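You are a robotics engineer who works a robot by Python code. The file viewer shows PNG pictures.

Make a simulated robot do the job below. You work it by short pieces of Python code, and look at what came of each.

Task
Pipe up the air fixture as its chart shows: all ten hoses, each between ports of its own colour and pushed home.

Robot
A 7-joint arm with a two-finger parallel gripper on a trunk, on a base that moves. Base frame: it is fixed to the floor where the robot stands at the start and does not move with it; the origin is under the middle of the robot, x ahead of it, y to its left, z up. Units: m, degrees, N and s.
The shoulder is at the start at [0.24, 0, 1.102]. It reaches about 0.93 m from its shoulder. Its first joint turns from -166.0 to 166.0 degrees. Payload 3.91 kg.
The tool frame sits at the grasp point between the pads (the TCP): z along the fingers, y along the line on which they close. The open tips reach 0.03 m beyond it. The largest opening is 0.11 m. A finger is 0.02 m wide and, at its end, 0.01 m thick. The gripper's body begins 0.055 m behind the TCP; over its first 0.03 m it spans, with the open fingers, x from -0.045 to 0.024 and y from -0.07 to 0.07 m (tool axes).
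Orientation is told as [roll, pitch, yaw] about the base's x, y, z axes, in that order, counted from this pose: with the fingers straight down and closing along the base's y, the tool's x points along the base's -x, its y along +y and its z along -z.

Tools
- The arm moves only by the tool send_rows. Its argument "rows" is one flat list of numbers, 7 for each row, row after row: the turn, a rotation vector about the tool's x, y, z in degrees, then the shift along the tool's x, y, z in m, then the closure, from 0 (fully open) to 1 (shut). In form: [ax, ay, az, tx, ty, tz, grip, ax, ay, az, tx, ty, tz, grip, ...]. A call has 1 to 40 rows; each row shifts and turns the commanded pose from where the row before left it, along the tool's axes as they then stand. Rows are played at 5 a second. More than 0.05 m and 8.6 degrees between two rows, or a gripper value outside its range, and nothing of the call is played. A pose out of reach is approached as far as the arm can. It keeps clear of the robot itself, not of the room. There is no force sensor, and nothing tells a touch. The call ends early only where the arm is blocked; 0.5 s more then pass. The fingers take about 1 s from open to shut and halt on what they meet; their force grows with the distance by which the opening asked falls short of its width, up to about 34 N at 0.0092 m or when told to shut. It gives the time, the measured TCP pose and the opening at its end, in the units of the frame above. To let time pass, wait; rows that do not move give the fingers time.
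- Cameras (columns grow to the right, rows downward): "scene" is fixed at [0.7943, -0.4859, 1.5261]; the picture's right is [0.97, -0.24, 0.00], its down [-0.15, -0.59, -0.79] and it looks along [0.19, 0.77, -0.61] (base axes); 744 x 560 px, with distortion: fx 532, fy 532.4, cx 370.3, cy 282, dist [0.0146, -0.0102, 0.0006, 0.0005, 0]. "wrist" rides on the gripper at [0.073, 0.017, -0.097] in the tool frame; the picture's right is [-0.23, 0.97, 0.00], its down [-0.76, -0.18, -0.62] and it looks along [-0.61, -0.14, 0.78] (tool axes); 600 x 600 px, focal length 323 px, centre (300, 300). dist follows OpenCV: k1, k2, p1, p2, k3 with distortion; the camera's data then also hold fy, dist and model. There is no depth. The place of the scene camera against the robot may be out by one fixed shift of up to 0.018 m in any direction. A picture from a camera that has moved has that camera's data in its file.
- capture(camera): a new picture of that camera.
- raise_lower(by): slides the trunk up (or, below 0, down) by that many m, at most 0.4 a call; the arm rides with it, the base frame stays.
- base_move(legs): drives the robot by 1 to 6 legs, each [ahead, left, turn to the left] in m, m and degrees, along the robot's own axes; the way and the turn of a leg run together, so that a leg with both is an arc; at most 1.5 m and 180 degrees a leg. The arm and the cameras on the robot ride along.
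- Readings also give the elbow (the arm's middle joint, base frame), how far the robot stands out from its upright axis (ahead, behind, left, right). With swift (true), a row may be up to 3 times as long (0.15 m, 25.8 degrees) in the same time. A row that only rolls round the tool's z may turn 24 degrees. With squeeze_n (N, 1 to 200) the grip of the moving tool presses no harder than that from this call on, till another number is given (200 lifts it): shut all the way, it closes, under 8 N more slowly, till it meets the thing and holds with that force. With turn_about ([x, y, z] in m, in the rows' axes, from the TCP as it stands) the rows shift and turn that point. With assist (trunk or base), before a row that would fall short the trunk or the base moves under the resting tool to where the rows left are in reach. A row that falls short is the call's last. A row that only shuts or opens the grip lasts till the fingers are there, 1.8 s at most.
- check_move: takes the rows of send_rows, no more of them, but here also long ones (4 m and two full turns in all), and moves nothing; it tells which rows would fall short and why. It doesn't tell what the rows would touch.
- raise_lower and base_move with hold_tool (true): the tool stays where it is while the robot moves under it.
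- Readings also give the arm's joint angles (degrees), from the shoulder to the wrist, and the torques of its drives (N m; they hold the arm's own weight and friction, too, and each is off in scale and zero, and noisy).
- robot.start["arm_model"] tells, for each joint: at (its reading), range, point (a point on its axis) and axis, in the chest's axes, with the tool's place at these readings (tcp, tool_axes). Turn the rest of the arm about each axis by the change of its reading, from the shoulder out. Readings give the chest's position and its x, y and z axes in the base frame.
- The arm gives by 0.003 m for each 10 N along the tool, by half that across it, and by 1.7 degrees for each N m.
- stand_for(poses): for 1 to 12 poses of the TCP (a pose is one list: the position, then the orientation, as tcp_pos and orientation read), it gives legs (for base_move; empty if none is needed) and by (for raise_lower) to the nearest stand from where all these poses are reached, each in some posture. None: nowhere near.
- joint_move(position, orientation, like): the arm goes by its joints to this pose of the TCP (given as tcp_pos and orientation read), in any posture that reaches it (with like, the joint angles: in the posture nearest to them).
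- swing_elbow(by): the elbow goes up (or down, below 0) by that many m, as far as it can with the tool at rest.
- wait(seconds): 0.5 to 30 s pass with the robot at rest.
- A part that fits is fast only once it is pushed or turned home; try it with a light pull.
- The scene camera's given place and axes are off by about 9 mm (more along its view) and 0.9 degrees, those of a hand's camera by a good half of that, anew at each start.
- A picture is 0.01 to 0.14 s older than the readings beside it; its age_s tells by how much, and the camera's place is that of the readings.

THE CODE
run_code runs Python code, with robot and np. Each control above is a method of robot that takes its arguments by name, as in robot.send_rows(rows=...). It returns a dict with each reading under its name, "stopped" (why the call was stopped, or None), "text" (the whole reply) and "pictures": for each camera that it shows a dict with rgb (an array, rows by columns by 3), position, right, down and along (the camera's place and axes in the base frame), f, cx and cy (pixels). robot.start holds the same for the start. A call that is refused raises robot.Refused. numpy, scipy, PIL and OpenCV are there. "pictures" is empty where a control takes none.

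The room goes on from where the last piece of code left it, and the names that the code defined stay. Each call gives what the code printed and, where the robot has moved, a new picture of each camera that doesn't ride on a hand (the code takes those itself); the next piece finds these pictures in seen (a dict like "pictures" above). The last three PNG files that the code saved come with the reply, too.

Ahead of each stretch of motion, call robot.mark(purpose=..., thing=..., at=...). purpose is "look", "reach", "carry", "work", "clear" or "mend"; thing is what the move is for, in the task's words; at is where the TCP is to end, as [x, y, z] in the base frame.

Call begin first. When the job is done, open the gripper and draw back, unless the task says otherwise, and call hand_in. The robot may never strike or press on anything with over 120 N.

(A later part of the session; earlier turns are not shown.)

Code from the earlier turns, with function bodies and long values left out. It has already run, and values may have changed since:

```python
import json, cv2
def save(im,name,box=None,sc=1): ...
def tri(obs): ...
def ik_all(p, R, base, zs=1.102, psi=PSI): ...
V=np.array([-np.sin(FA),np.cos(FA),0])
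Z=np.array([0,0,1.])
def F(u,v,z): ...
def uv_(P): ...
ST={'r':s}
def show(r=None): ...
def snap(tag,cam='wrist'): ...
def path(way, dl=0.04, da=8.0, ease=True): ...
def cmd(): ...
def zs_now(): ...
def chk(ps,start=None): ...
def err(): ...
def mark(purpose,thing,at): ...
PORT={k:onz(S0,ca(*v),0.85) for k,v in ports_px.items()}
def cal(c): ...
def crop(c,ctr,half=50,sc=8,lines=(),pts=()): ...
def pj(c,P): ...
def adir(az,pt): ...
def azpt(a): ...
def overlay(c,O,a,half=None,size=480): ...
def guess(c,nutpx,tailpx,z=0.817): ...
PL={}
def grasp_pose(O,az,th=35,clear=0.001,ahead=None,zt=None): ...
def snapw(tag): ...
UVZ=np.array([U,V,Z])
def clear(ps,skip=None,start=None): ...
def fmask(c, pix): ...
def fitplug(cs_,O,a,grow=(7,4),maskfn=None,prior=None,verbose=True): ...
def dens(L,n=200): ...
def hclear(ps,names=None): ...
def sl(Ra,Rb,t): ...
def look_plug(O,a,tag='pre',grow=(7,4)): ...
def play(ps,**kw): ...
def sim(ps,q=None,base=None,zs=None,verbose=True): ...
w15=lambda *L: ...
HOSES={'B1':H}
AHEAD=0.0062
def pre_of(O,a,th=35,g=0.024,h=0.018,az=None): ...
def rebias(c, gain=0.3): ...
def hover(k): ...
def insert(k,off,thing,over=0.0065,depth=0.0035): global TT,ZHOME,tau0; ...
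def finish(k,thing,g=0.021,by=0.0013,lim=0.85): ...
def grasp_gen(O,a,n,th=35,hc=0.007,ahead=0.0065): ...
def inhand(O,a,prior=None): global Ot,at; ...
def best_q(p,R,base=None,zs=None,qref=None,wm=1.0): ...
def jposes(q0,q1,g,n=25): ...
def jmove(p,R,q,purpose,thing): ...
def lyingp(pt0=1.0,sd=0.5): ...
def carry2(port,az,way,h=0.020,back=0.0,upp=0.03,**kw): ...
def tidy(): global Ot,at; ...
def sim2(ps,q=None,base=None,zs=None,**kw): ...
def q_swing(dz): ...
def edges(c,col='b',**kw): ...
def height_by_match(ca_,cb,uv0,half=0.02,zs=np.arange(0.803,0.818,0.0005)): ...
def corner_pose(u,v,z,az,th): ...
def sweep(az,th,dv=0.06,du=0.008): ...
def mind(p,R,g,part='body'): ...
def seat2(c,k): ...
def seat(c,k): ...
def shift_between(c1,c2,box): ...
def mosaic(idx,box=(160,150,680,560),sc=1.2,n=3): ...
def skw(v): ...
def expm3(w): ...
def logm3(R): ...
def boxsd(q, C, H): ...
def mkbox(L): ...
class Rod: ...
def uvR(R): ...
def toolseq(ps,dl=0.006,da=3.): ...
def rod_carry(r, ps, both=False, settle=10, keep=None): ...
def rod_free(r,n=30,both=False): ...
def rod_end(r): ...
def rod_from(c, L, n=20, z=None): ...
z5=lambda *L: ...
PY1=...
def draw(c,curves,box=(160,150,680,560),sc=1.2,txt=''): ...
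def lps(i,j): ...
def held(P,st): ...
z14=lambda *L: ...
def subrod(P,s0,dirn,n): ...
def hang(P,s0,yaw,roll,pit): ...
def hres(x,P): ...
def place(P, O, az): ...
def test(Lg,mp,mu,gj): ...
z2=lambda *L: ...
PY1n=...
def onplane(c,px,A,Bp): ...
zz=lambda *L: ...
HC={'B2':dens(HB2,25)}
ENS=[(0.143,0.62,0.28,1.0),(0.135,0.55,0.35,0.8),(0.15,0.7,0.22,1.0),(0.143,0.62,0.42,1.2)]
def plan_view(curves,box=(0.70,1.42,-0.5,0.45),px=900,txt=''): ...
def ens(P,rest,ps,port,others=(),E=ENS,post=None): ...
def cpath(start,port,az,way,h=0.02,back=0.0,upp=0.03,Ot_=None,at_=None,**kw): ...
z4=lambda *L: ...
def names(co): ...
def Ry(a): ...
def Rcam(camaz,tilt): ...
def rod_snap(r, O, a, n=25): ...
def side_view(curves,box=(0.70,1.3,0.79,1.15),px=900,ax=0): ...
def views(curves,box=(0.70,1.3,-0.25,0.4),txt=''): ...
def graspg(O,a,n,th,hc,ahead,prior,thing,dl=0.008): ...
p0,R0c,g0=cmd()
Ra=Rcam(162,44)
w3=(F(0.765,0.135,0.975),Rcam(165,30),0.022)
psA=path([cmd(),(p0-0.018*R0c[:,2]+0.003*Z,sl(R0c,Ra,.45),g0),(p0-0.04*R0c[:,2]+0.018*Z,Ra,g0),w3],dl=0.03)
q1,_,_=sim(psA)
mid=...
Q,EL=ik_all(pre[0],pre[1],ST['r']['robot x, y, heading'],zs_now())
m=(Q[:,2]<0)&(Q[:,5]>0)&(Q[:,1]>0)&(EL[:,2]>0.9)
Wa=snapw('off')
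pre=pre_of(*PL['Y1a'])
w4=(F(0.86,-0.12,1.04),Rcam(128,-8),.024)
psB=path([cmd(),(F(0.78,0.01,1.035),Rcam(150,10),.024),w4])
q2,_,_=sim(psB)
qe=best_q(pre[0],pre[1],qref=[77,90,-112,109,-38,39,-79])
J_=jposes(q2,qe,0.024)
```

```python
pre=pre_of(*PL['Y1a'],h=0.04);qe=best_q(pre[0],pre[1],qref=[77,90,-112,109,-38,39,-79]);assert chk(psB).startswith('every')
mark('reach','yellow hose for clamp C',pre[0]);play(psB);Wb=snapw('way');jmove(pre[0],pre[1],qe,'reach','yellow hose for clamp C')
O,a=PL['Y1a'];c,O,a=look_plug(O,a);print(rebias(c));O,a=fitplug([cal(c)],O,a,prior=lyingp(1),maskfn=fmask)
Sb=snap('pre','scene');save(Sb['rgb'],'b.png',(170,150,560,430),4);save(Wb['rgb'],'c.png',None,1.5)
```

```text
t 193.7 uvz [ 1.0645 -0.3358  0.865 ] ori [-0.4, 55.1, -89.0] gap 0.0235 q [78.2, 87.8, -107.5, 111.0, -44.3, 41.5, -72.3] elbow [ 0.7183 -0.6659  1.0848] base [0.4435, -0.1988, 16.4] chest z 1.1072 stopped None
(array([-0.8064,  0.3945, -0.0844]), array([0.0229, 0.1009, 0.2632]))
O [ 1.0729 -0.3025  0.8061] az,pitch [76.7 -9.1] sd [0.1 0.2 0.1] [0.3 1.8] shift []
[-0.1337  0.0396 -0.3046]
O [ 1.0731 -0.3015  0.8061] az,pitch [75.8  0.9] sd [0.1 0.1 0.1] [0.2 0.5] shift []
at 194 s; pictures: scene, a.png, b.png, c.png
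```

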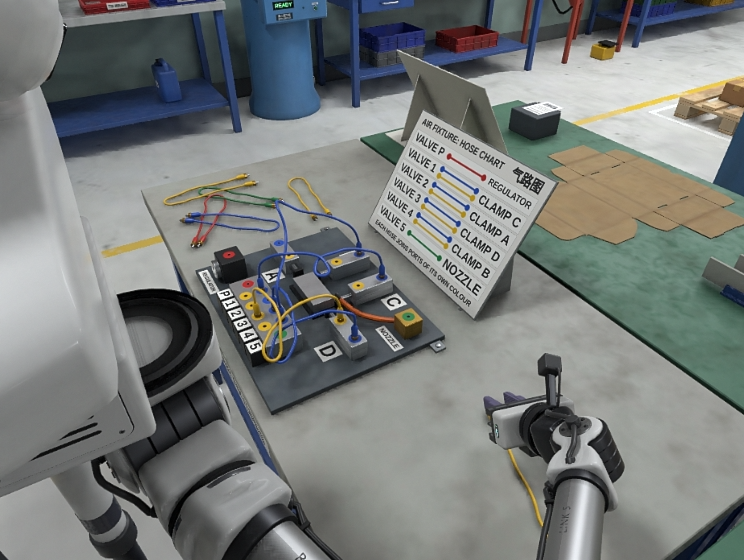

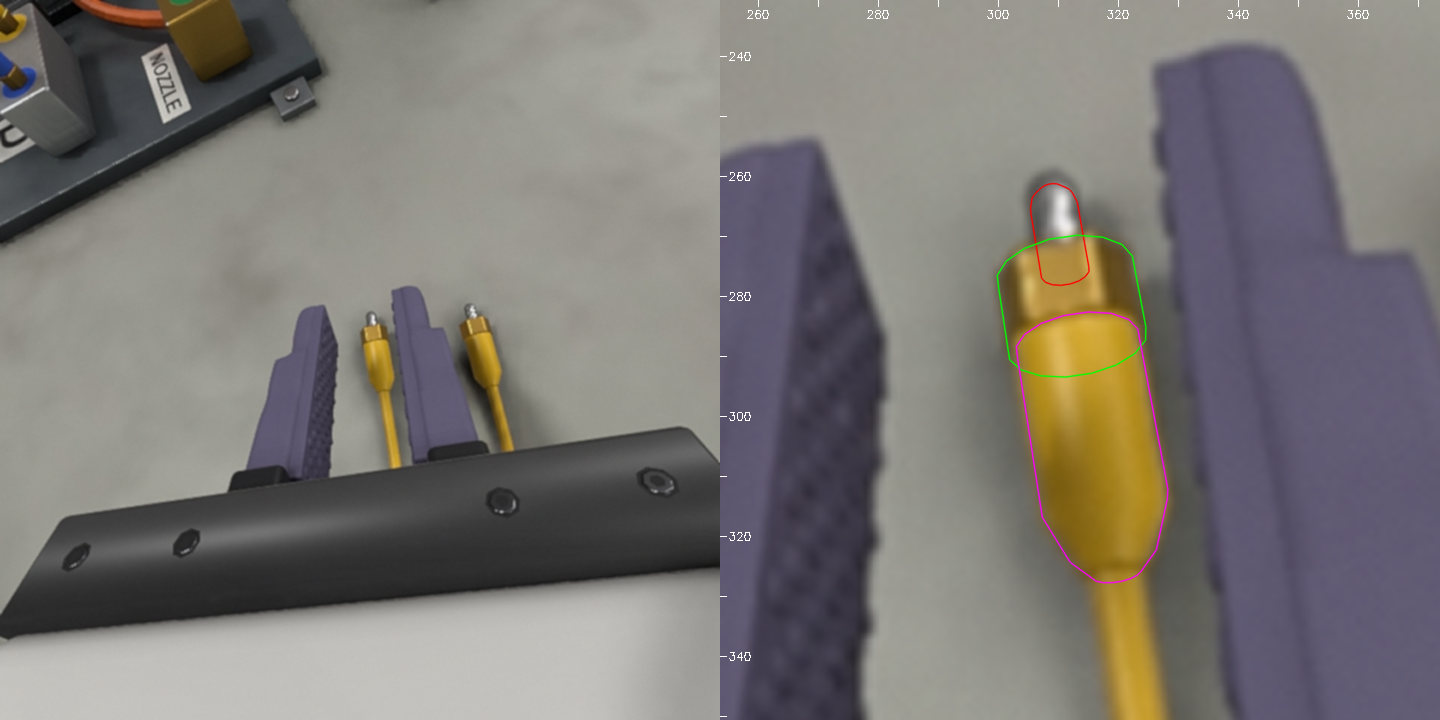

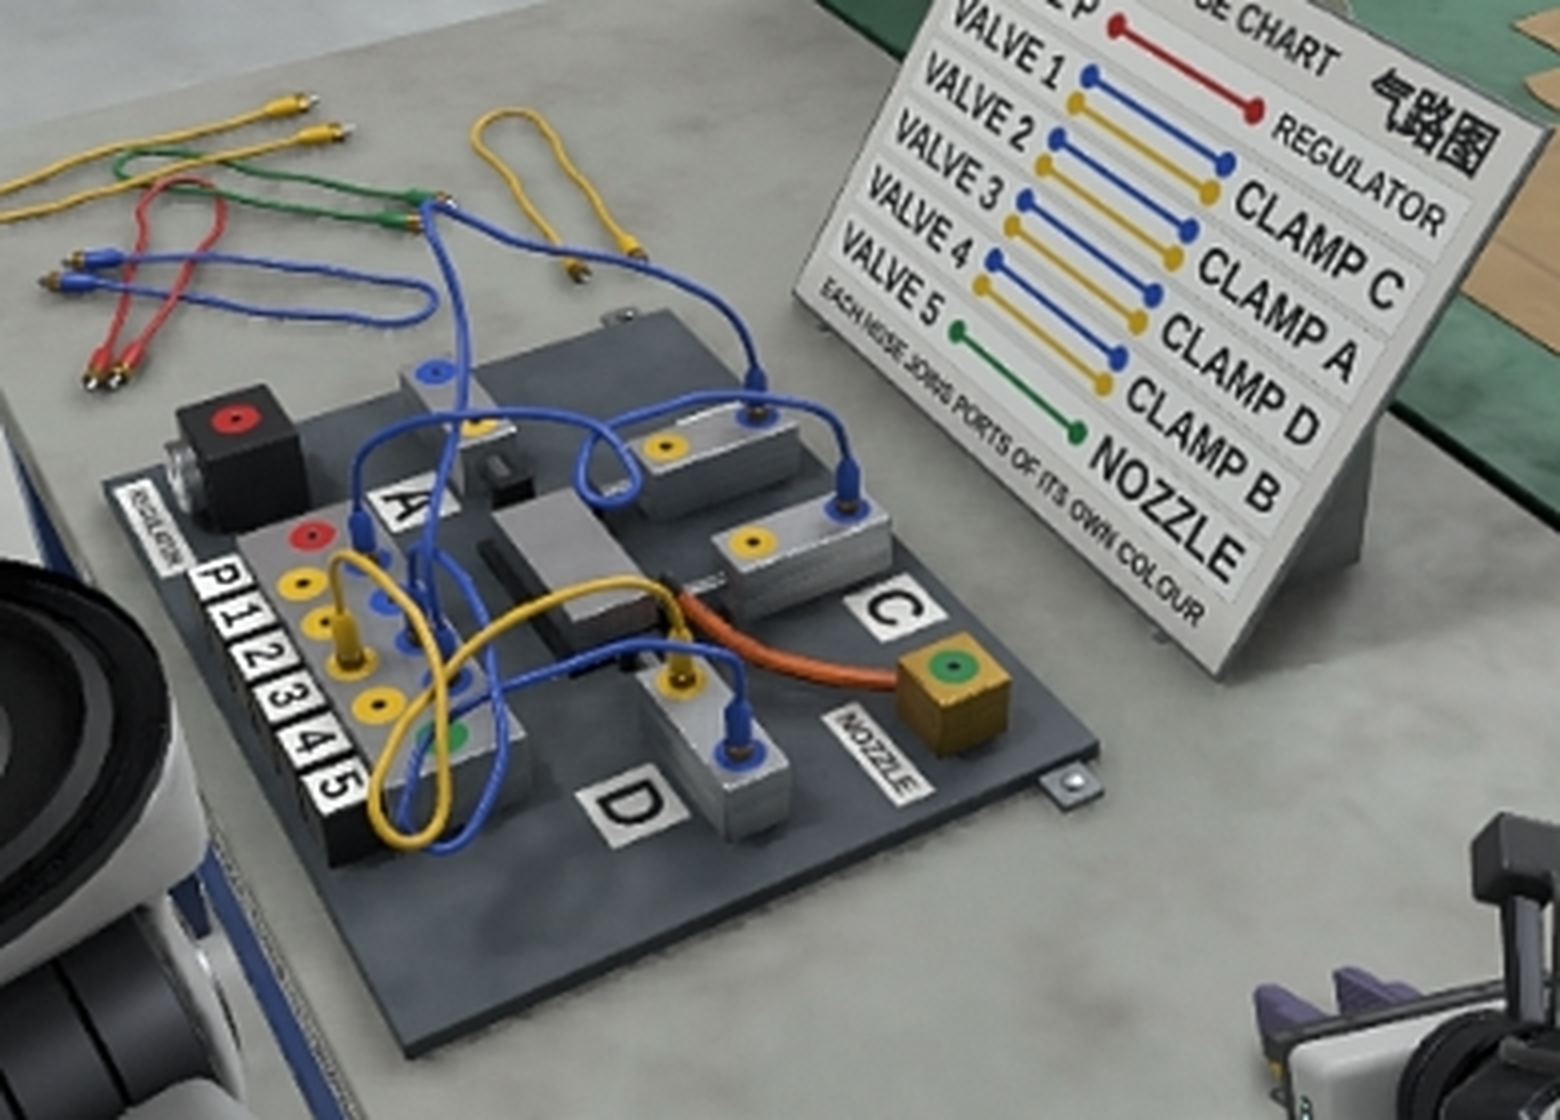

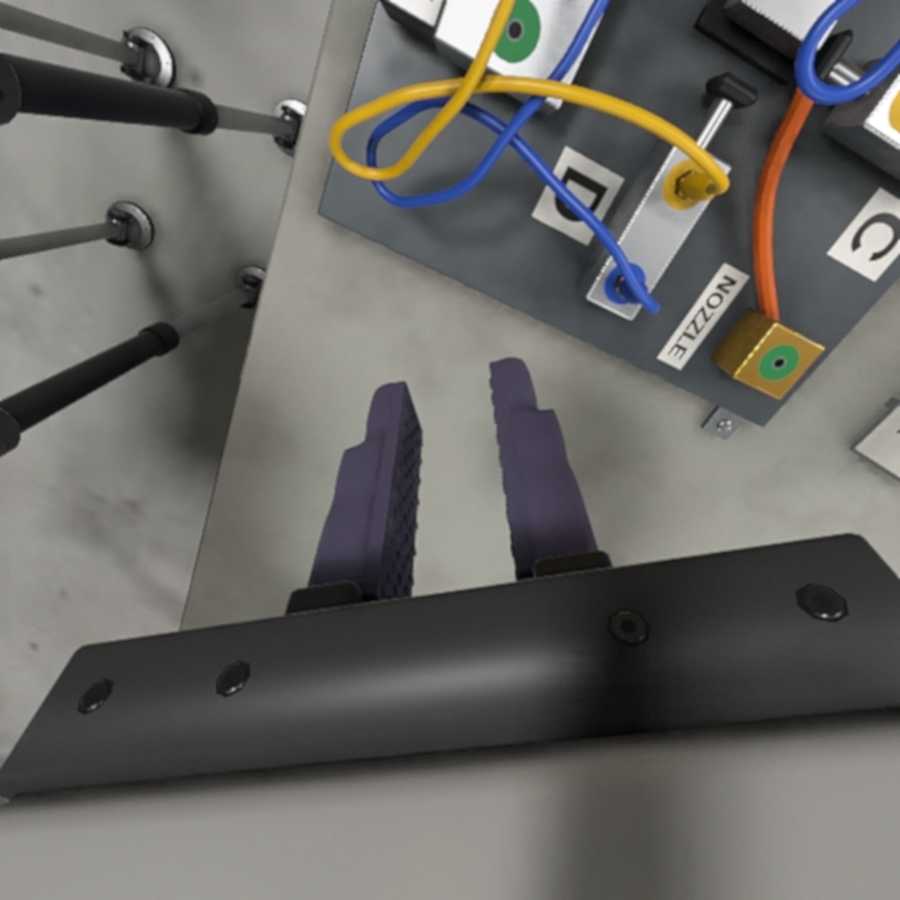

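```python
mark('reach','yellow hose for clamp C',grasp_pose(O,azpt(a)[0],35,0.0008,ahead=AHEAD)[0])
pg,Rg=grasp_pose(O,azpt(a)[0],35,0.0008,ahead=AHEAD);g=cmd()[2]
play(path([cmd(),(pg+0.012*Z,Rg,g)],dl=0.015)+path([(pg+0.012*Z,Rg,g),(pg,Rg,g)],dl=0.007)+[(pg,Rg,0.0)]);show();print(err());inhand(O,a,lyingp(1));tidy()
cb_=cal(Sb);print(uv_(tri([(cb_,z4((609,501))[0]),(cal(Wb),w15((833,97))[0])])[0]))
Pm=tri([(cb_,z4((609,501))[0]),(cal(Wb),w15((833,97))[0])])[0]
A1=[uv_(onplane(cb_,p,PORT['1b'],Pm+0.02*V)) for p in z4((360,530),(358,470),(385,428),(470,412),(560,418),(615,445),(636,485))];A2=[uv_(onplane(cb_,p,PORT['Cb'],Pm+0.03*V)) for p in z4((585,475),(595,435),(650,408),(720,396),(810,405),(843,435),(848,480))]
HC['B3']=dens(np.array(A1+[uv_(Pm)]+A2),25);print(HC['B3'].round(3)[::2]);HOSES['B3']=HC['B3']@UVZ
u0,v0,_=uv_(cmd()[0]);az=120
way=[((u0,v0,0.87),Rcam(69,-48)),((u0+0.02,-0.24,0.93),Rcam(10,-10)),((1.075,-0.08,0.93),Rcam(az-170,26))]
ps=carry2('Cy',az,way,back=0.025,upp=0.008);sim(ps);clear(ps);hclear(ps,['B1','Y2','B3']);print(chk(ps));rs=ens(PY1n,PY1,[cmd()]+ps,'Cy',[HC['B1'],HC['Y2']])
```

```text
t 195.6 uvz [ 1.066  -0.3367  0.824 ] ori [0.1, 54.9, -87.7] gap 0.0127 q [77.4, 84.1, -110.4, 108.5, -46.5, 41.2, -75.5] elbow [ 0.7206 -0.6609  1.058 ] base [0.4435, -0.1988, 16.4] chest z 1.1067 stopped None
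(array([ 1.6992, -0.4702, -1.0844]), array([ 0.063 , -0.0999, -0.1145]))
O [ 1.0739 -0.3018  0.806 ] az,pitch [74.7  0.9] sd [0.1 0.1 0.1] [0.2 0.5] shift []
in hand [ 4.6  0.3 40.4] [0.5876 0.0204 0.8089] theta 36.0
[0.9294 0.0065 0.9457]
[[0.846 0.134 0.871]
 [0.849 0.13  0.911]
 [0.863 0.112 0.943]
 [0.886 0.082 0.96 ]
 [0.91  0.051 0.969]
 [0.935 0.02  0.964]
 [0.929 0.008 0.945]
 [0.93  0.037 0.952]
 [0.966 0.041 0.96 ]
 [1.005 0.046 0.95 ]
 [1.042 0.05  0.932]
 [1.071 0.054 0.905]
 [1.079 0.055 0.866]]
n 24 q [  15.  107. -113.   94.  -36.   47.  111.] margin 0 (j2 row 10) maxstep 23 arm clear 123 ('fore', 'box0', 0) elbow [ 0.95 -0.37  1.2 ]
clear {'fing': (17, 'box0', 0), 'body': (44, 'box0', 0), 'cam': (71, 'box8', 23), 'wrist': (81, 'box0', 0)} of 24
hose clear {'B1': (73, 'body', 23, [0.94, -0.08, 0.9]), 'Y2': (70, 'body', 23, [0.93, -0.02, 0.9]), 'B3': (5, 'fing', 23, [1.06, 0.05, 0.92])}
every row is in reach
    (array([ 1.041, -0.181,  0.805]), -58, -29) top 0.99
    (array([ 1.07 , -0.224,  0.805]), -58, -18) top 0.95
    (array([ 1.024, -0.134,  0.807]), -58, -44) top 1.03
    (array([ 1.067, -0.215,  0.805]), -62, -26) top 0.99
at 196 s; pictures: scene, b.png
```

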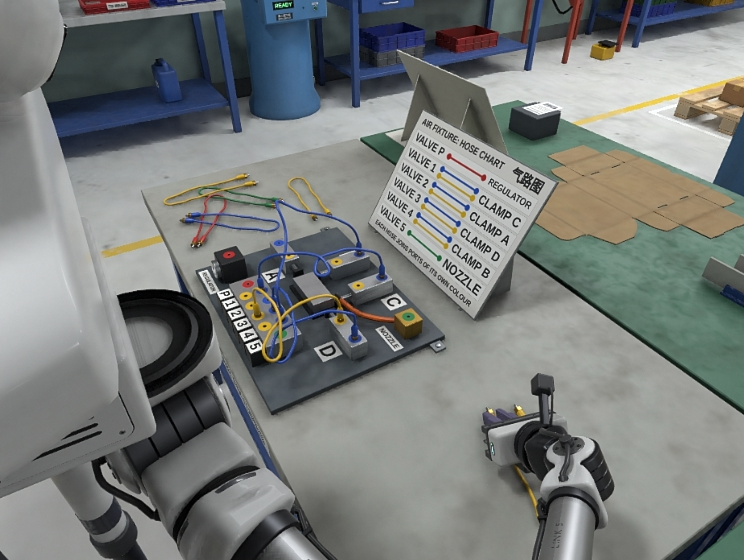

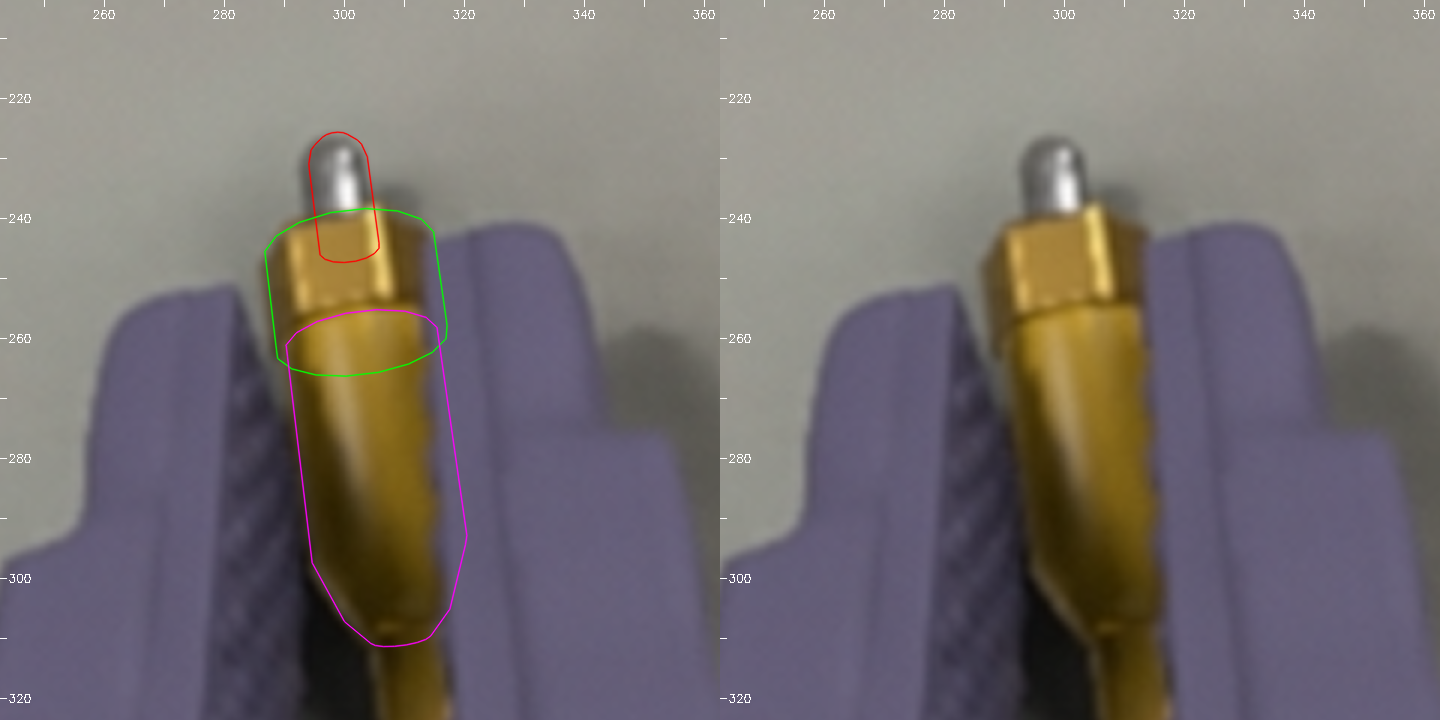

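```python
az=116
way=[((u0,v0,0.868),Rcam(69,-50)),((u0+0.025,-0.23,0.915),Rcam(15,-8)),((1.07,-0.08,0.925),Rcam(az-168,28))]
ps=carry2('Cy',az,way,back=0.025,upp=0.008);sim(ps);clear(ps);hclear(ps,['B1','Y2','B3']);t_=chk(ps);print(t_);rs=ens(PY1n,PY1,[cmd()]+ps,'Cy',[HC['B1'],HC['Y2']],E=ENS[:2]);assert t_.startswith('every')
mark('carry','yellow hose to clamp C',ps[-1][0]);play(ps);show();print(err());c,o=hover('Cy')
```

```text
n 24 q [  15.  112. -117.   96.  -31.   42.  111.] margin 0 (j2 row 8) maxstep 27 arm clear 121 ('fore', 'box0', 0) elbow [ 0.95 -0.37  1.22]
clear {'fing': (18, 'box0', 0), 'body': (43, 'box0', 0), 'cam': (70, 'box8', 23), 'wrist': (80, 'box0', 0)} of 24
hose clear {'B1': (69, 'body', 23, [0.94, -0.08, 0.91]), 'Y2': (66, 'body', 23, [0.93, -0.02, 0.9]), 'B3': (7, 'fing', 23, [1.05, 0.05, 0.92])}
every row is in reach
    (array([ 1.049, -0.182,  0.805]), -56, -28) top 0.99
    (array([ 1.077, -0.218,  0.805]), -56, -18) top 0.95
t 200.9 uvz [1.0307 0.037  0.9035] ori [0.0, -36.0, 132.3] gap 0.0127 q [18.2, 100.5, -104.8, 95.9, -50.4, 49.9, 124.3] elbow [ 0.9581 -0.3979  1.1628] base [0.4435, -0.1989, 16.4] chest z 1.1022 stopped None
(array([-0.149 ,  0.5685, -0.0272]), array([-0.1391, -0.0056,  0.101 ]))
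port Cy shift px [2.9 0.3] contrast 89 est-map [-1.4 -0.3  0.3]
tip-port [ 1.   0.7 10.3] tilt [-0.1 -0.1]
at 201 s; pictures: scene, a.png
```

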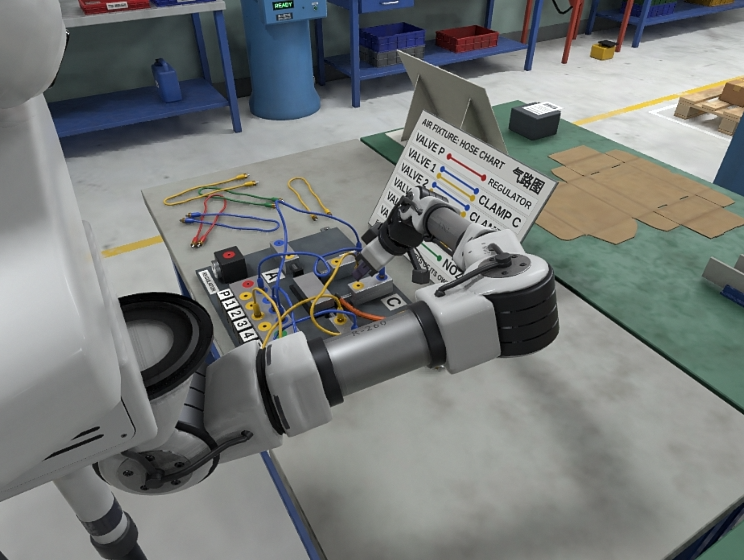

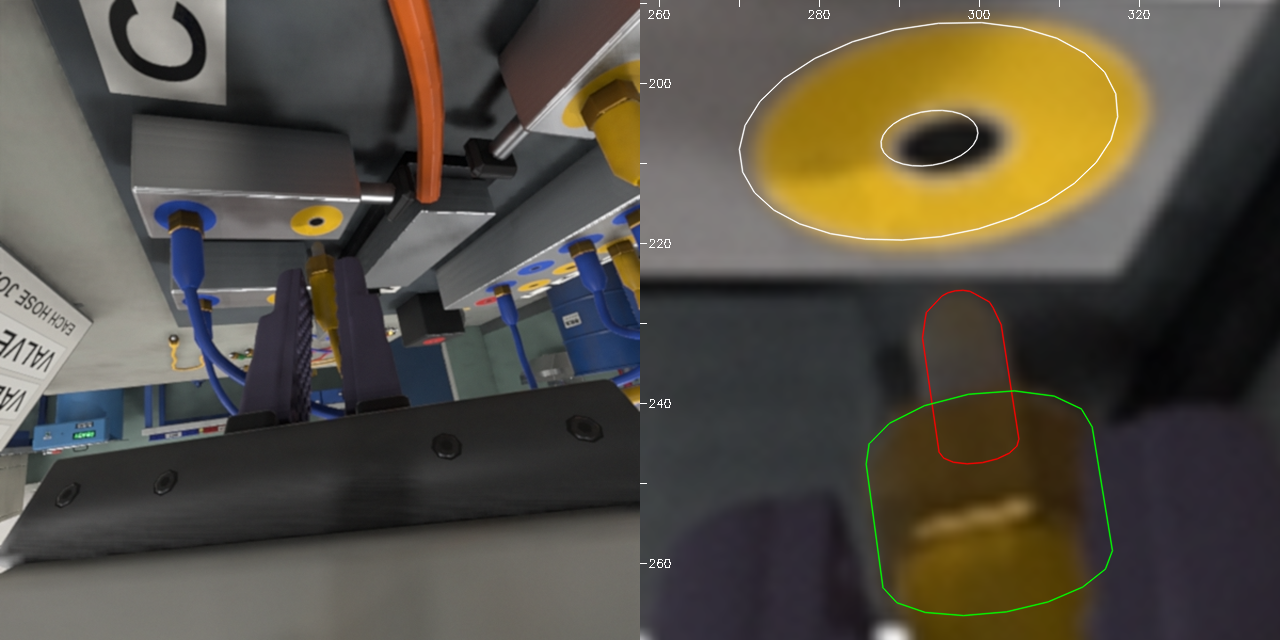

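```python
ok=insert('Cy',o+0.0004*Z-0.0003*cmd()[1][:,1],'yellow hose into clamp C',over=0.007);print(ok,ST.get('press'))
```

```text
enter err [0.4 0.6 1. ] force [1.6 1.9 1.6] seat 7.5 edges [0.1, -0.5] GAP 7.7 fingers 0.0127
press err [1.1 1.1 8.3] force [ 2.9 -1.8 14.2] seat 0.1 edges [0.1, -0.4] GAP 0.25 fingers 0.0127
True (np.float64(0.1), 0.25, np.float64(14.2))
at 204 s; pictures: scene, a.png
```

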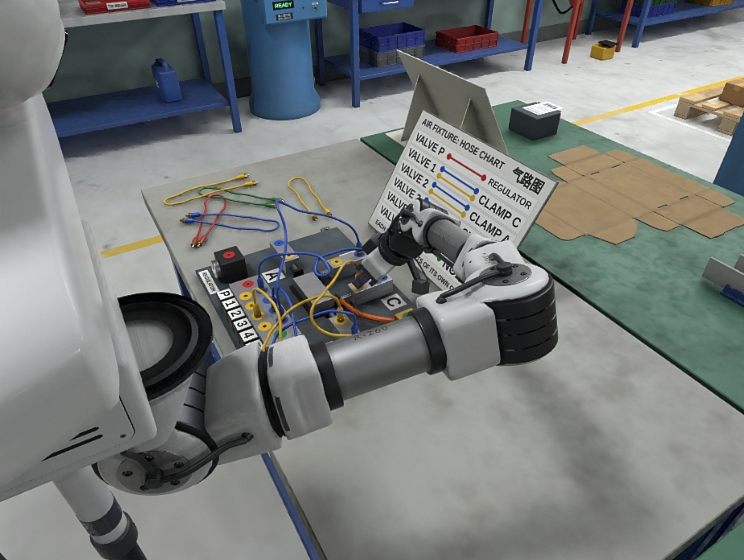

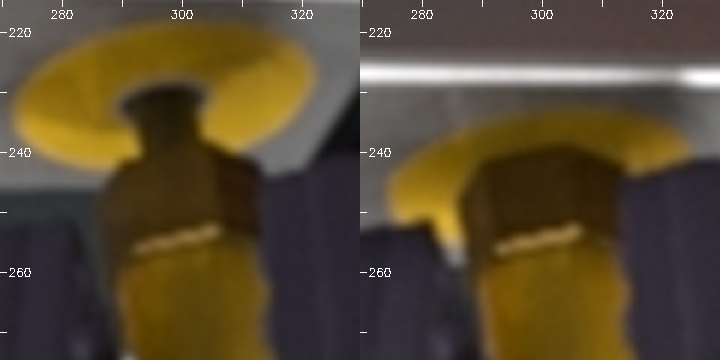

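```python
ok=finish('Cy','yellow hose in clamp C',g=0.021,by=0.002);print(ok);assert ok
p0,R0c,g0=cmd();HOSES['Y1']=rs[0].nodes()@UVZ
ps=path([cmd(),(p0-0.02*R0c[:,2]+0.003*Z,R0c,g0),(F(1.06,-0.025,0.95),Rcam(-62,26),.023),(F(1.065,-0.16,0.965),Rcam(-55,-6),.024)],dl=0.035);sim(ps);clear(ps,skip='Cy');hclear(ps[2:],['B1','Y2','B3','Y1']);t_=chk(ps);assert t_.startswith('every')
mark('reach','free end of the yellow hose',ps[-1][0]);play(ps);show();Wa=snapw('way');Sa=snap('way','scene');save(Wa['rgb'],'b.png',None,2)
```

```text
pull err [ 1.   1.6 -0.6] force [ 2.7  1.8 -1. ] seat 0.1 edges [-0.0, -0.5] GAP 0.35 fingers 0.0128
open err [ 0.1  0.1 -0.7] force [0.6 0.  0.2] seat 0.9 edges [0.8, 0.2] GAP 0.4 fingers 0.0217
True
n 8 q [  30.  124. -106.  108.  -65.   70.  123.] margin 0 (j2 row 7) maxstep 5 arm clear 170 ('fore', 'box8', 0) elbow [ 0.89 -0.44  1.3 ]
clear {'fing': (19, 'box7', 0), 'body': (69, 'Db', 0), 'cam': (66, 'box8', 0), 'wrist': (121, 'box8', 0)} of 8
hose clear {'B1': (101, 'fing', 2, [0.94, -0.08, 0.9]), 'Y2': (96, 'fing', 0, [0.94, -0.02, 0.89]), 'B3': (40, 'fing', 0, [1.06, 0.05, 0.92]), 'Y1': (36, 'fing', 0, [1.01, 0.02, 0.94])}
t 207.8 uvz [ 1.0655 -0.1605  0.9659] ori [0.2, 6.1, 141.2] gap 0.0234 q [32.6, 108.7, -93.5, 107.9, -77.9, 85.1, 128.8] elbow [ 0.9179 -0.4761  1.2131] base [0.4435, -0.1988, 16.4] chest z 1.1022 stopped None
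at 208 s; pictures: scene, a.png, b.png
```

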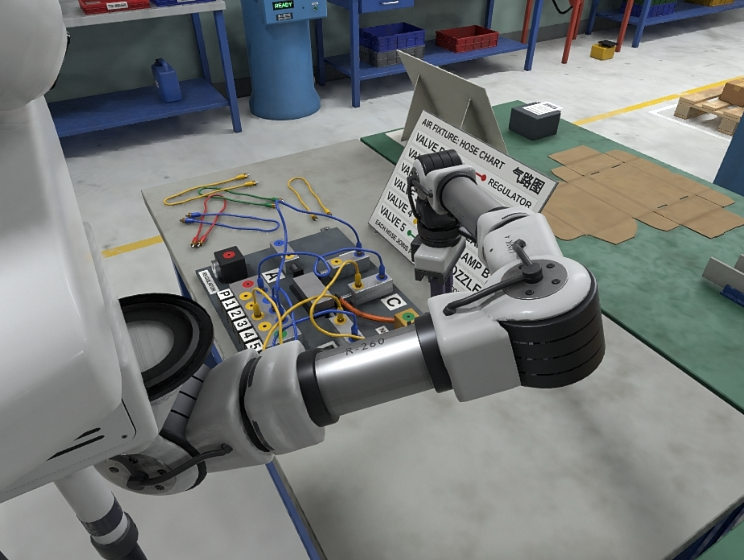

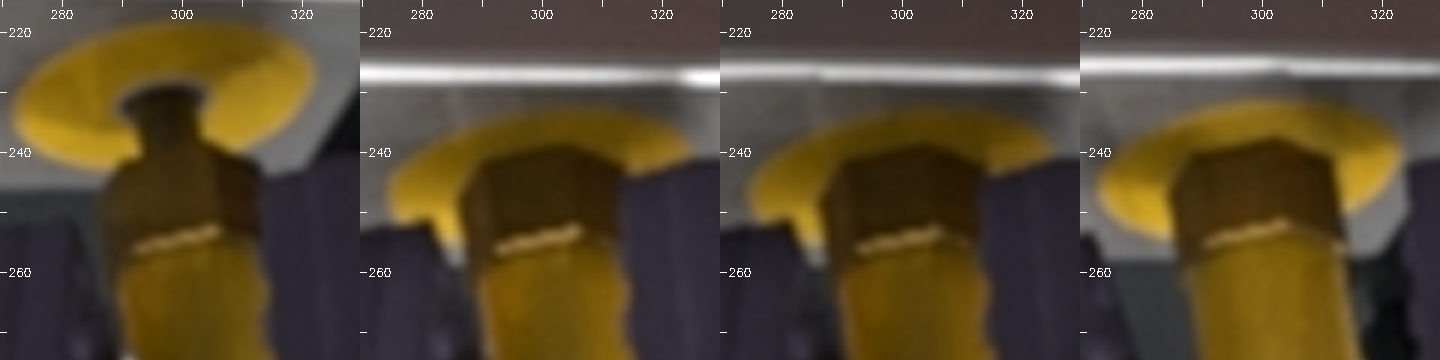

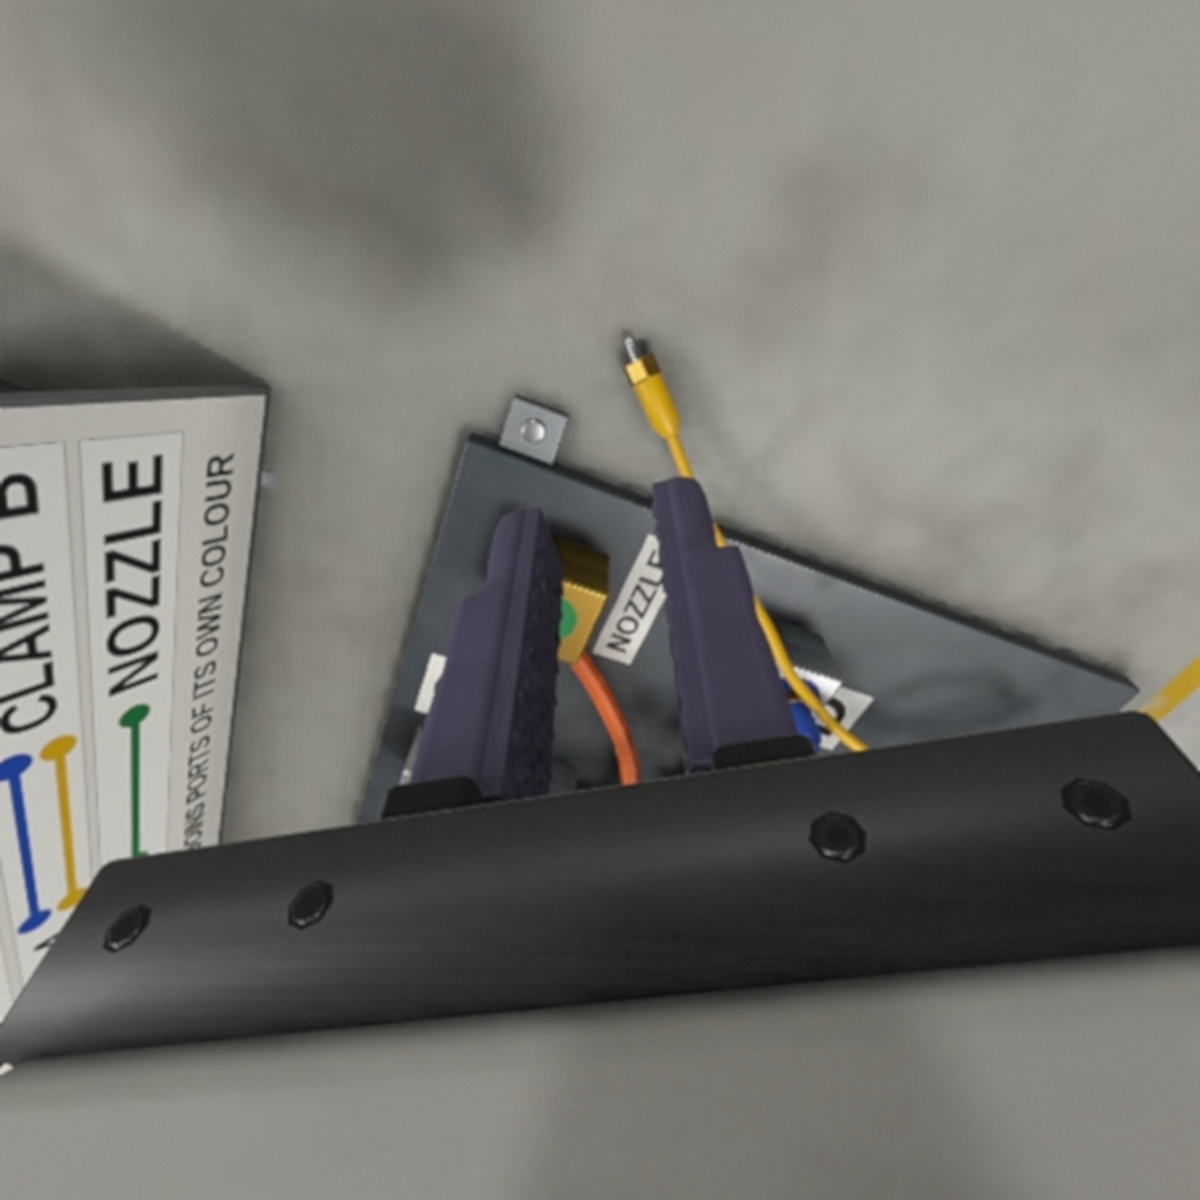

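```python
cw=cal(Wa);O,a=guess(cw,(321.5,185),(335.5,218),z=0.809)
O,a=fitplug([cw],O,adir(azpt(a)[0],-20),prior=lyingp(-20,8),maskfn=fmask);save(np.hstack([overlay(cw,O,a,half=40,size=640),crop(Wa,pj(cw,O-0.01*a),40,8)]),'a.png')
rY1=rod_snap(rs[0],O,a);HOSES['Y1']=rY1.nodes()@UVZ;print(rY1.nodes().round(3)[-9:]);save(draw(Sa,[(rY1.nodes(),(255,0,0))],box=(200,150,540,400),sc=4),'b.png')
for th in(35,40,45):
    pg,Rg,n=grasp_gen(O,a,Z,th,0.0062,0.0058);print(th,uv_(pg),np.round(azpt(Rg[:,2])),best_q(pg,Rg).round(),end=' ');clear([(pg,Rg,0.024)]);hclear([(pg,Rg,0.024)],['B1','Y2','B3'])
```

```text
O [ 1.0612 -0.176   0.8061] az,pitch [-40.8 -17.2] sd [0.2 0.1 0.1] [0.4 1.7] shift []
[[ 0.927 -0.081  0.897]
 [ 0.945 -0.086  0.885]
 [ 0.963 -0.093  0.872]
 [ 0.976 -0.104  0.857]
 [ 0.991 -0.116  0.844]
 [ 1.007 -0.128  0.834]
 [ 1.022 -0.142  0.824]
 [ 1.038 -0.156  0.815]
 [ 1.061 -0.176  0.806]]
35 [ 1.0397 -0.1575  0.8343] [-41. -52.] [  18.  103. -116.  119. -114.   92.  145.] clear {'fing': (4, 'box0', 0), 'body': (13, 'box8', 0), 'cam': (124, 'box8', 0), 'wrist': (23, 'Db', 0)} of 1
hose clear {'B1': (17, 'body', 0, [0.94, -0.08, 0.9]), 'Y2': (43, 'wrist', 0, [0.92, -0.02, 0.91]), 'B3': (41, 'wrist', 0, [0.93, 0.01, 0.95])}
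40 [ 1.0407 -0.1584  0.8355] [-41. -57.] [  22.  100. -111.  119. -113.   91.  141.] clear {'fing': (4, 'box0', 0), 'body': (19, 'box8', 0), 'cam': (129, 'box8', 0), 'wrist': (36, 'Db', 0)} of 1
hose clear {'B1': (28, 'body', 0, [0.94, -0.08, 0.9]), 'Y2': (61, 'wrist', 0, [0.92, -0.02, 0.91]), 'B3': (56, 'wrist', 0, [0.93, 0.01, 0.95])}
45 [ 1.0418 -0.1593  0.8365] [-41. -62.] [  24.  101. -110.  118. -110.   87.  138.] clear {'fing': (5, 'box0', 0), 'body': (24, 'box8', 0), 'cam': (133, 'box8', 0), 'wrist': (49, 'Db', 0)} of 1
hose clear {'B1': (41, 'body', 0, [0.94, -0.08, 0.9]), 'Y2': (76, 'body', 0, [0.94, -0.02, 0.9]), 'B3': (73, 'wrist', 0, [0.94, 0.02, 0.96])}
at 208 s; pictures: a.png, b.png
```

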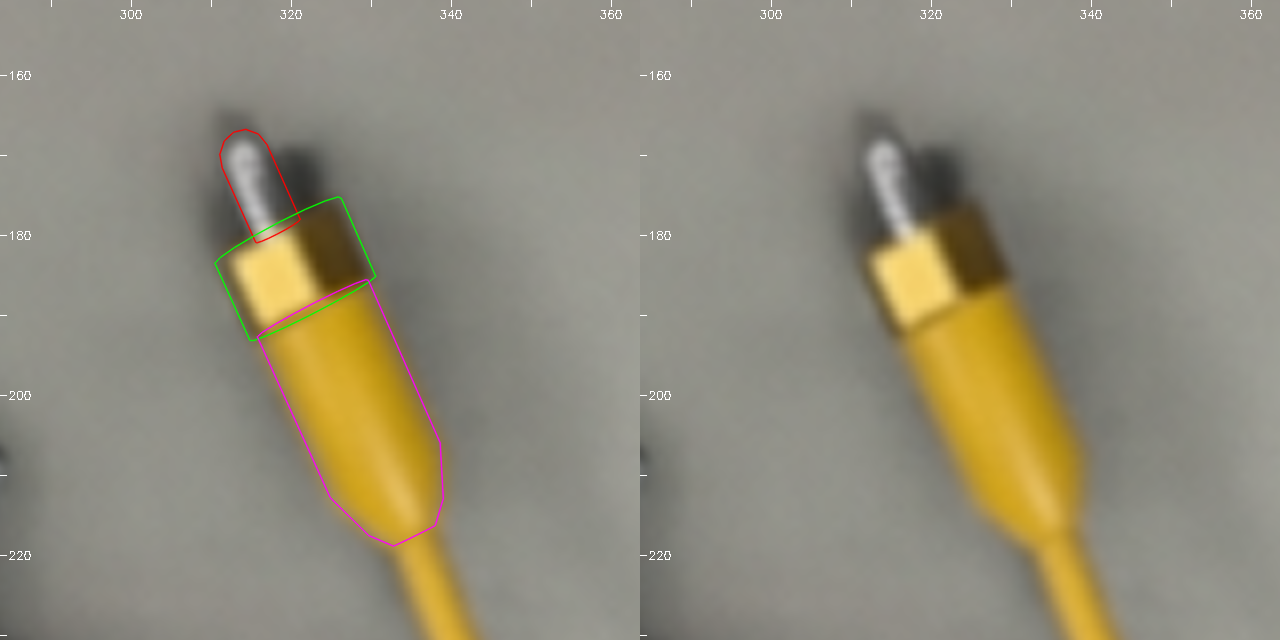

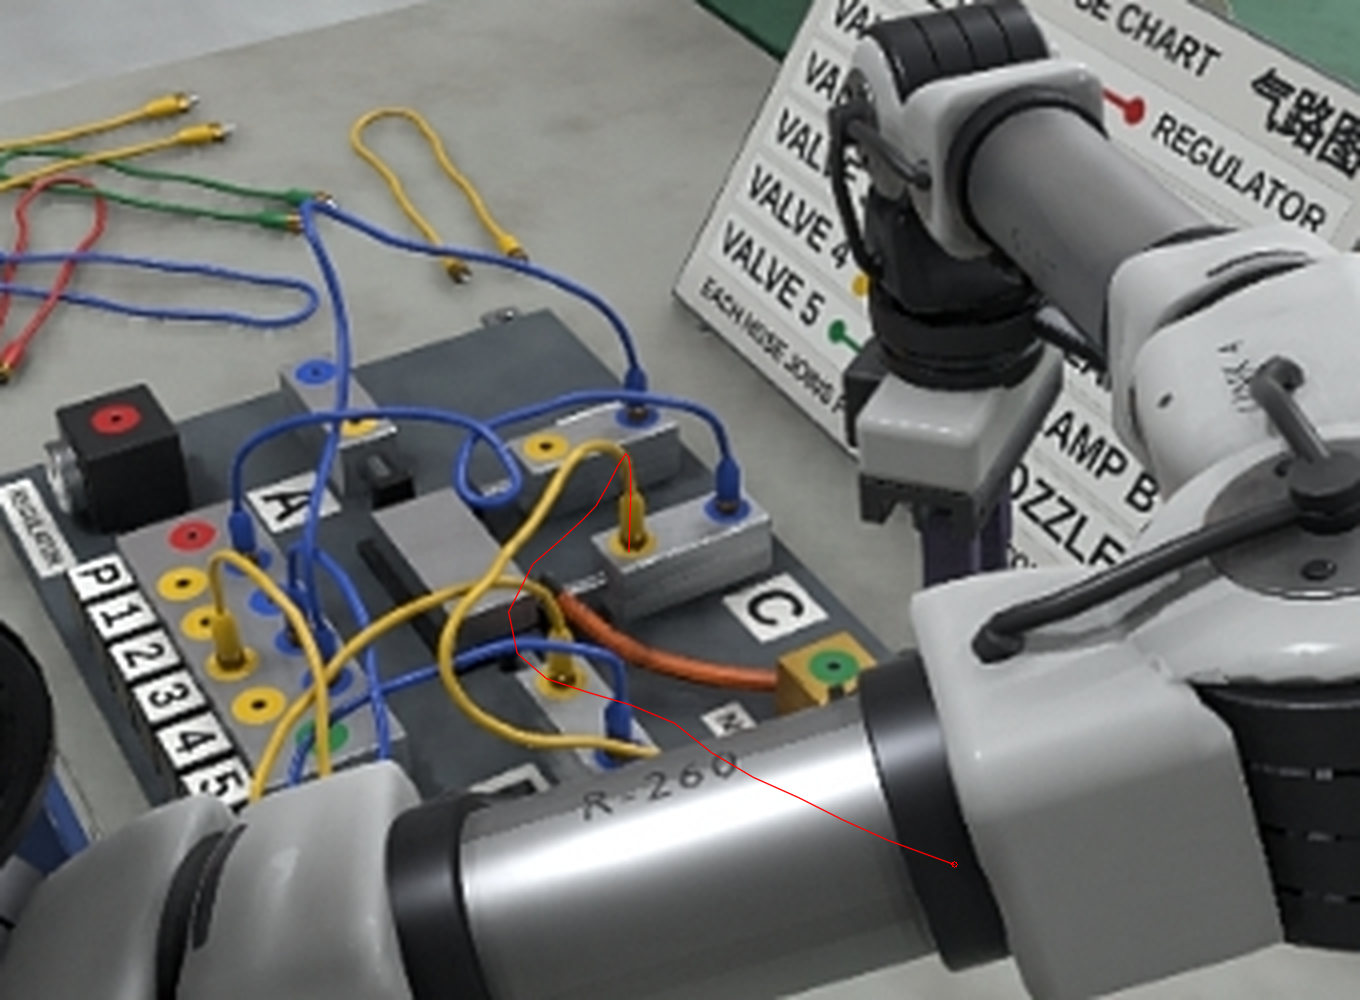

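```python
pg,Rg,n=grasp_gen(O,a,Z,42,0.0062,0.0058);pre=(pg+0.022*Z,Rg,0.024)
ps0=path([cmd(),(pre[0]+F(0.008,-0.005,0.04),sl(cmd()[1],Rg,.7),.024),pre]);q1,_,_=sim(ps0);clear(ps0)
assert chk(ps0).startswith('every');mark('reach','free end of the yellow hose',pre[0]);play(ps0);show()
c=snapw('pre');print(rebias(c));O,a=fitplug([cal(c)],O,a,prior=lyingp(-17,6),maskfn=fmask)
O2,a2=fitplug([cal(c),cw],O,a,prior=lyingp(-17,8),maskfn=fmask)
save(np.hstack([cv2.resize(c['rgb'],(720,720),interpolation=cv2.INTER_CUBIC),overlay(cal(c),O,a,half=60,size=720)]),'a.png')
```

```text
n 5 q [  21.  108. -113.  120. -106.   85.  141.] margin 13 (j2 row 2) maxstep 8 arm clear 109 ('fore', 'Db', 4) elbow [ 0.94 -0.41  1.2 ]
clear {'fing': (26, 'box0', 4), 'body': (43, 'box8', 4), 'cam': (149, 'box8', 4), 'wrist': (61, 'Db', 4)} of 5
t 209.2 uvz [ 1.0411 -0.1589  0.8583] ori [0.3, 30.9, 155.7] gap 0.0234 q [21.5, 105.4, -110.7, 119.5, -107.2, 87.8, 139.9] elbow [ 0.9475 -0.417   1.1861] base [0.4436, -0.1988, 16.4] chest z 1.1022 stopped None
[-0.2622 -0.1205  0.8523]
O [ 1.0613 -0.1761  0.8061] az,pitch [-41.2 -12.6] sd [0.1 0.1 0.1] [0.3 1.5] shift []
O [ 1.0614 -0.1761  0.8061] az,pitch [-41.3 -12. ] sd [0.4 0.4 0.1] [0.2 0.5] shift [ 0.  -0.  -0.1  0.2]
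at 209 s; pictures: scene, a.png
```

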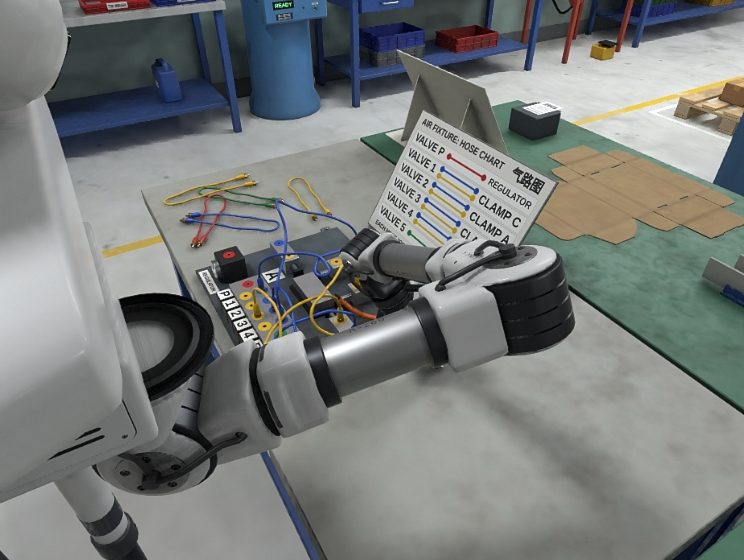

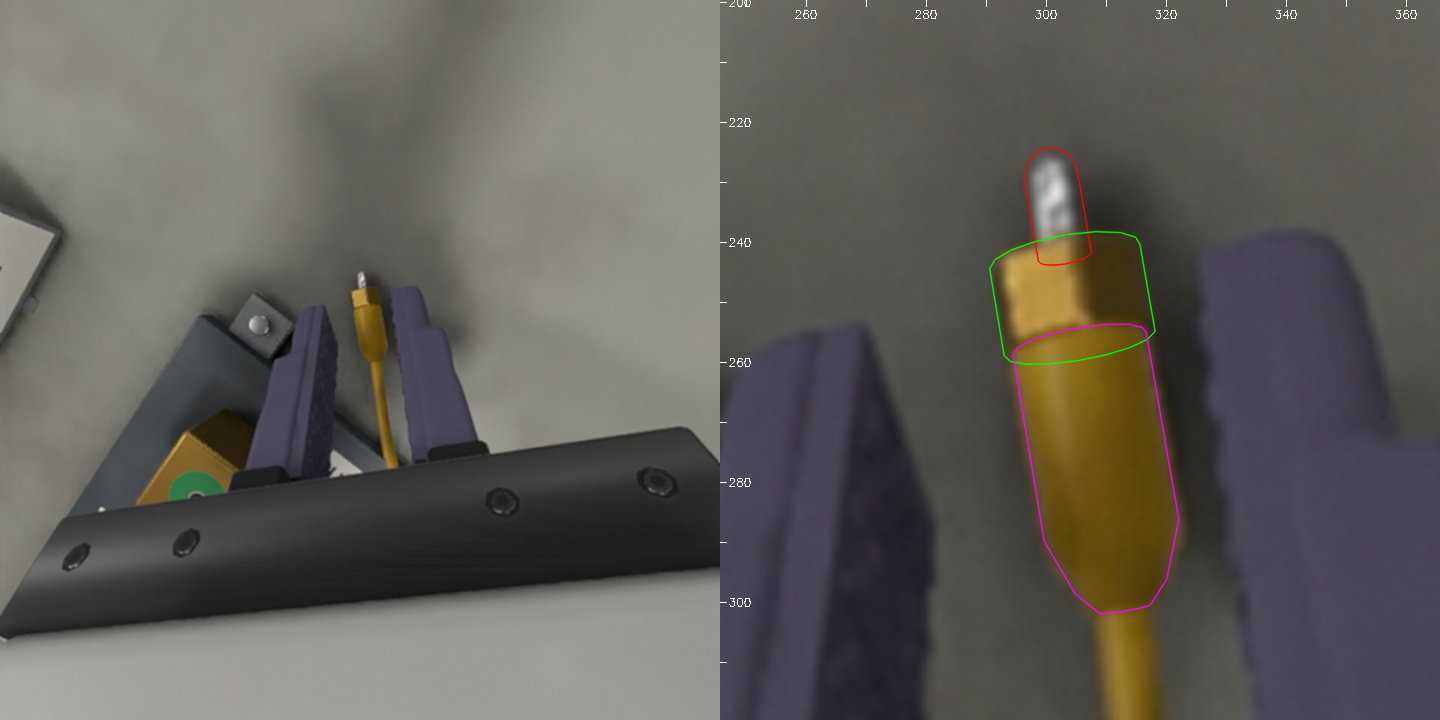

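```python
O,a=O2,a2;c=graspg(O,a,Z,44,0.0064,0.0058,lyingp(-11.5,1.5),'free end of the yellow hose')
way=[((1.04,-0.16,0.89),Rcam(-35,-29)),((0.99,-0.10,1.0),Rcam(25,-8)),((0.88,0.01,1.06),Rcam(100,8)),((0.805,0.115,1.01),Rcam(150,30))]
ps=carry2('1y',-15,way);sim(ps);clear(ps);hclear(ps,['B1','B3','Y2']);print(chk(ps))
r=rY1.copy();K=[];rod_carry(r,[cmd()]+ps+[(ps[-1][0]-0.02*Z,ps[-1][1],0)],both=True,keep=K);rod_free(r,15,both=True)
save(views([(h,(0,0,0)) for h in HC.values()]+[(k,(255,160,160)) for k in K[::15]]+[(r.nodes(),(255,0,0))]),'a.png')
```

```text
clear {'fing': (2, 'box0', 0), 'body': (16, 'box8', 0), 'cam': (126, 'box8', 0), 'wrist': (31, 'Db', 0)} of 1
t 211.6 uvz [ 1.0399 -0.157   0.8324] ori [-0.1, 34.1, 155.1] gap 0.011 q [18.7, 103.5, -114.6, 118.8, -111.4, 88.9, 143.8] elbow [ 0.956  -0.4047  1.1721] base [0.4435, -0.1988, 16.4] chest z 1.1022 stopped None
(array([ 0.0597,  0.275 , -1.2155]), array([ 0.1472,  0.1231, -0.07  ]))
O [ 1.0612 -0.1774  0.806 ] az,pitch [-44.6  -3.1] sd [0.1 0.1 0.1] [0.2 0.9] shift []
in hand [ 8.6  0.7 39.1] [0.796  0.0589 0.6024] theta 52.9
n 32 q [ -41.  105. -114.  103. -102.  112.  -25.] margin 1 (j6 row 29) maxstep 10 arm clear 100 ('fore', 'Db', 0) elbow [ 0.85 -0.06  1.18]
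clear {'fing': (22, 'box0', 0), 'body': (37, 'box8', 0), 'cam': (92, 'box2', 31), 'wrist': (53, 'Db', 0)} of 32
hose clear {'B1': (38, 'body', 0, [0.94, -0.08, 0.9]), 'Y2': (52, 'fing', 31, [0.81, 0.06, 0.89]), 'B3': (29, 'fing', 31, [0.85, 0.13, 0.89])}
every row is in reach
at 212 s; pictures: scene, b.png, a.png
```

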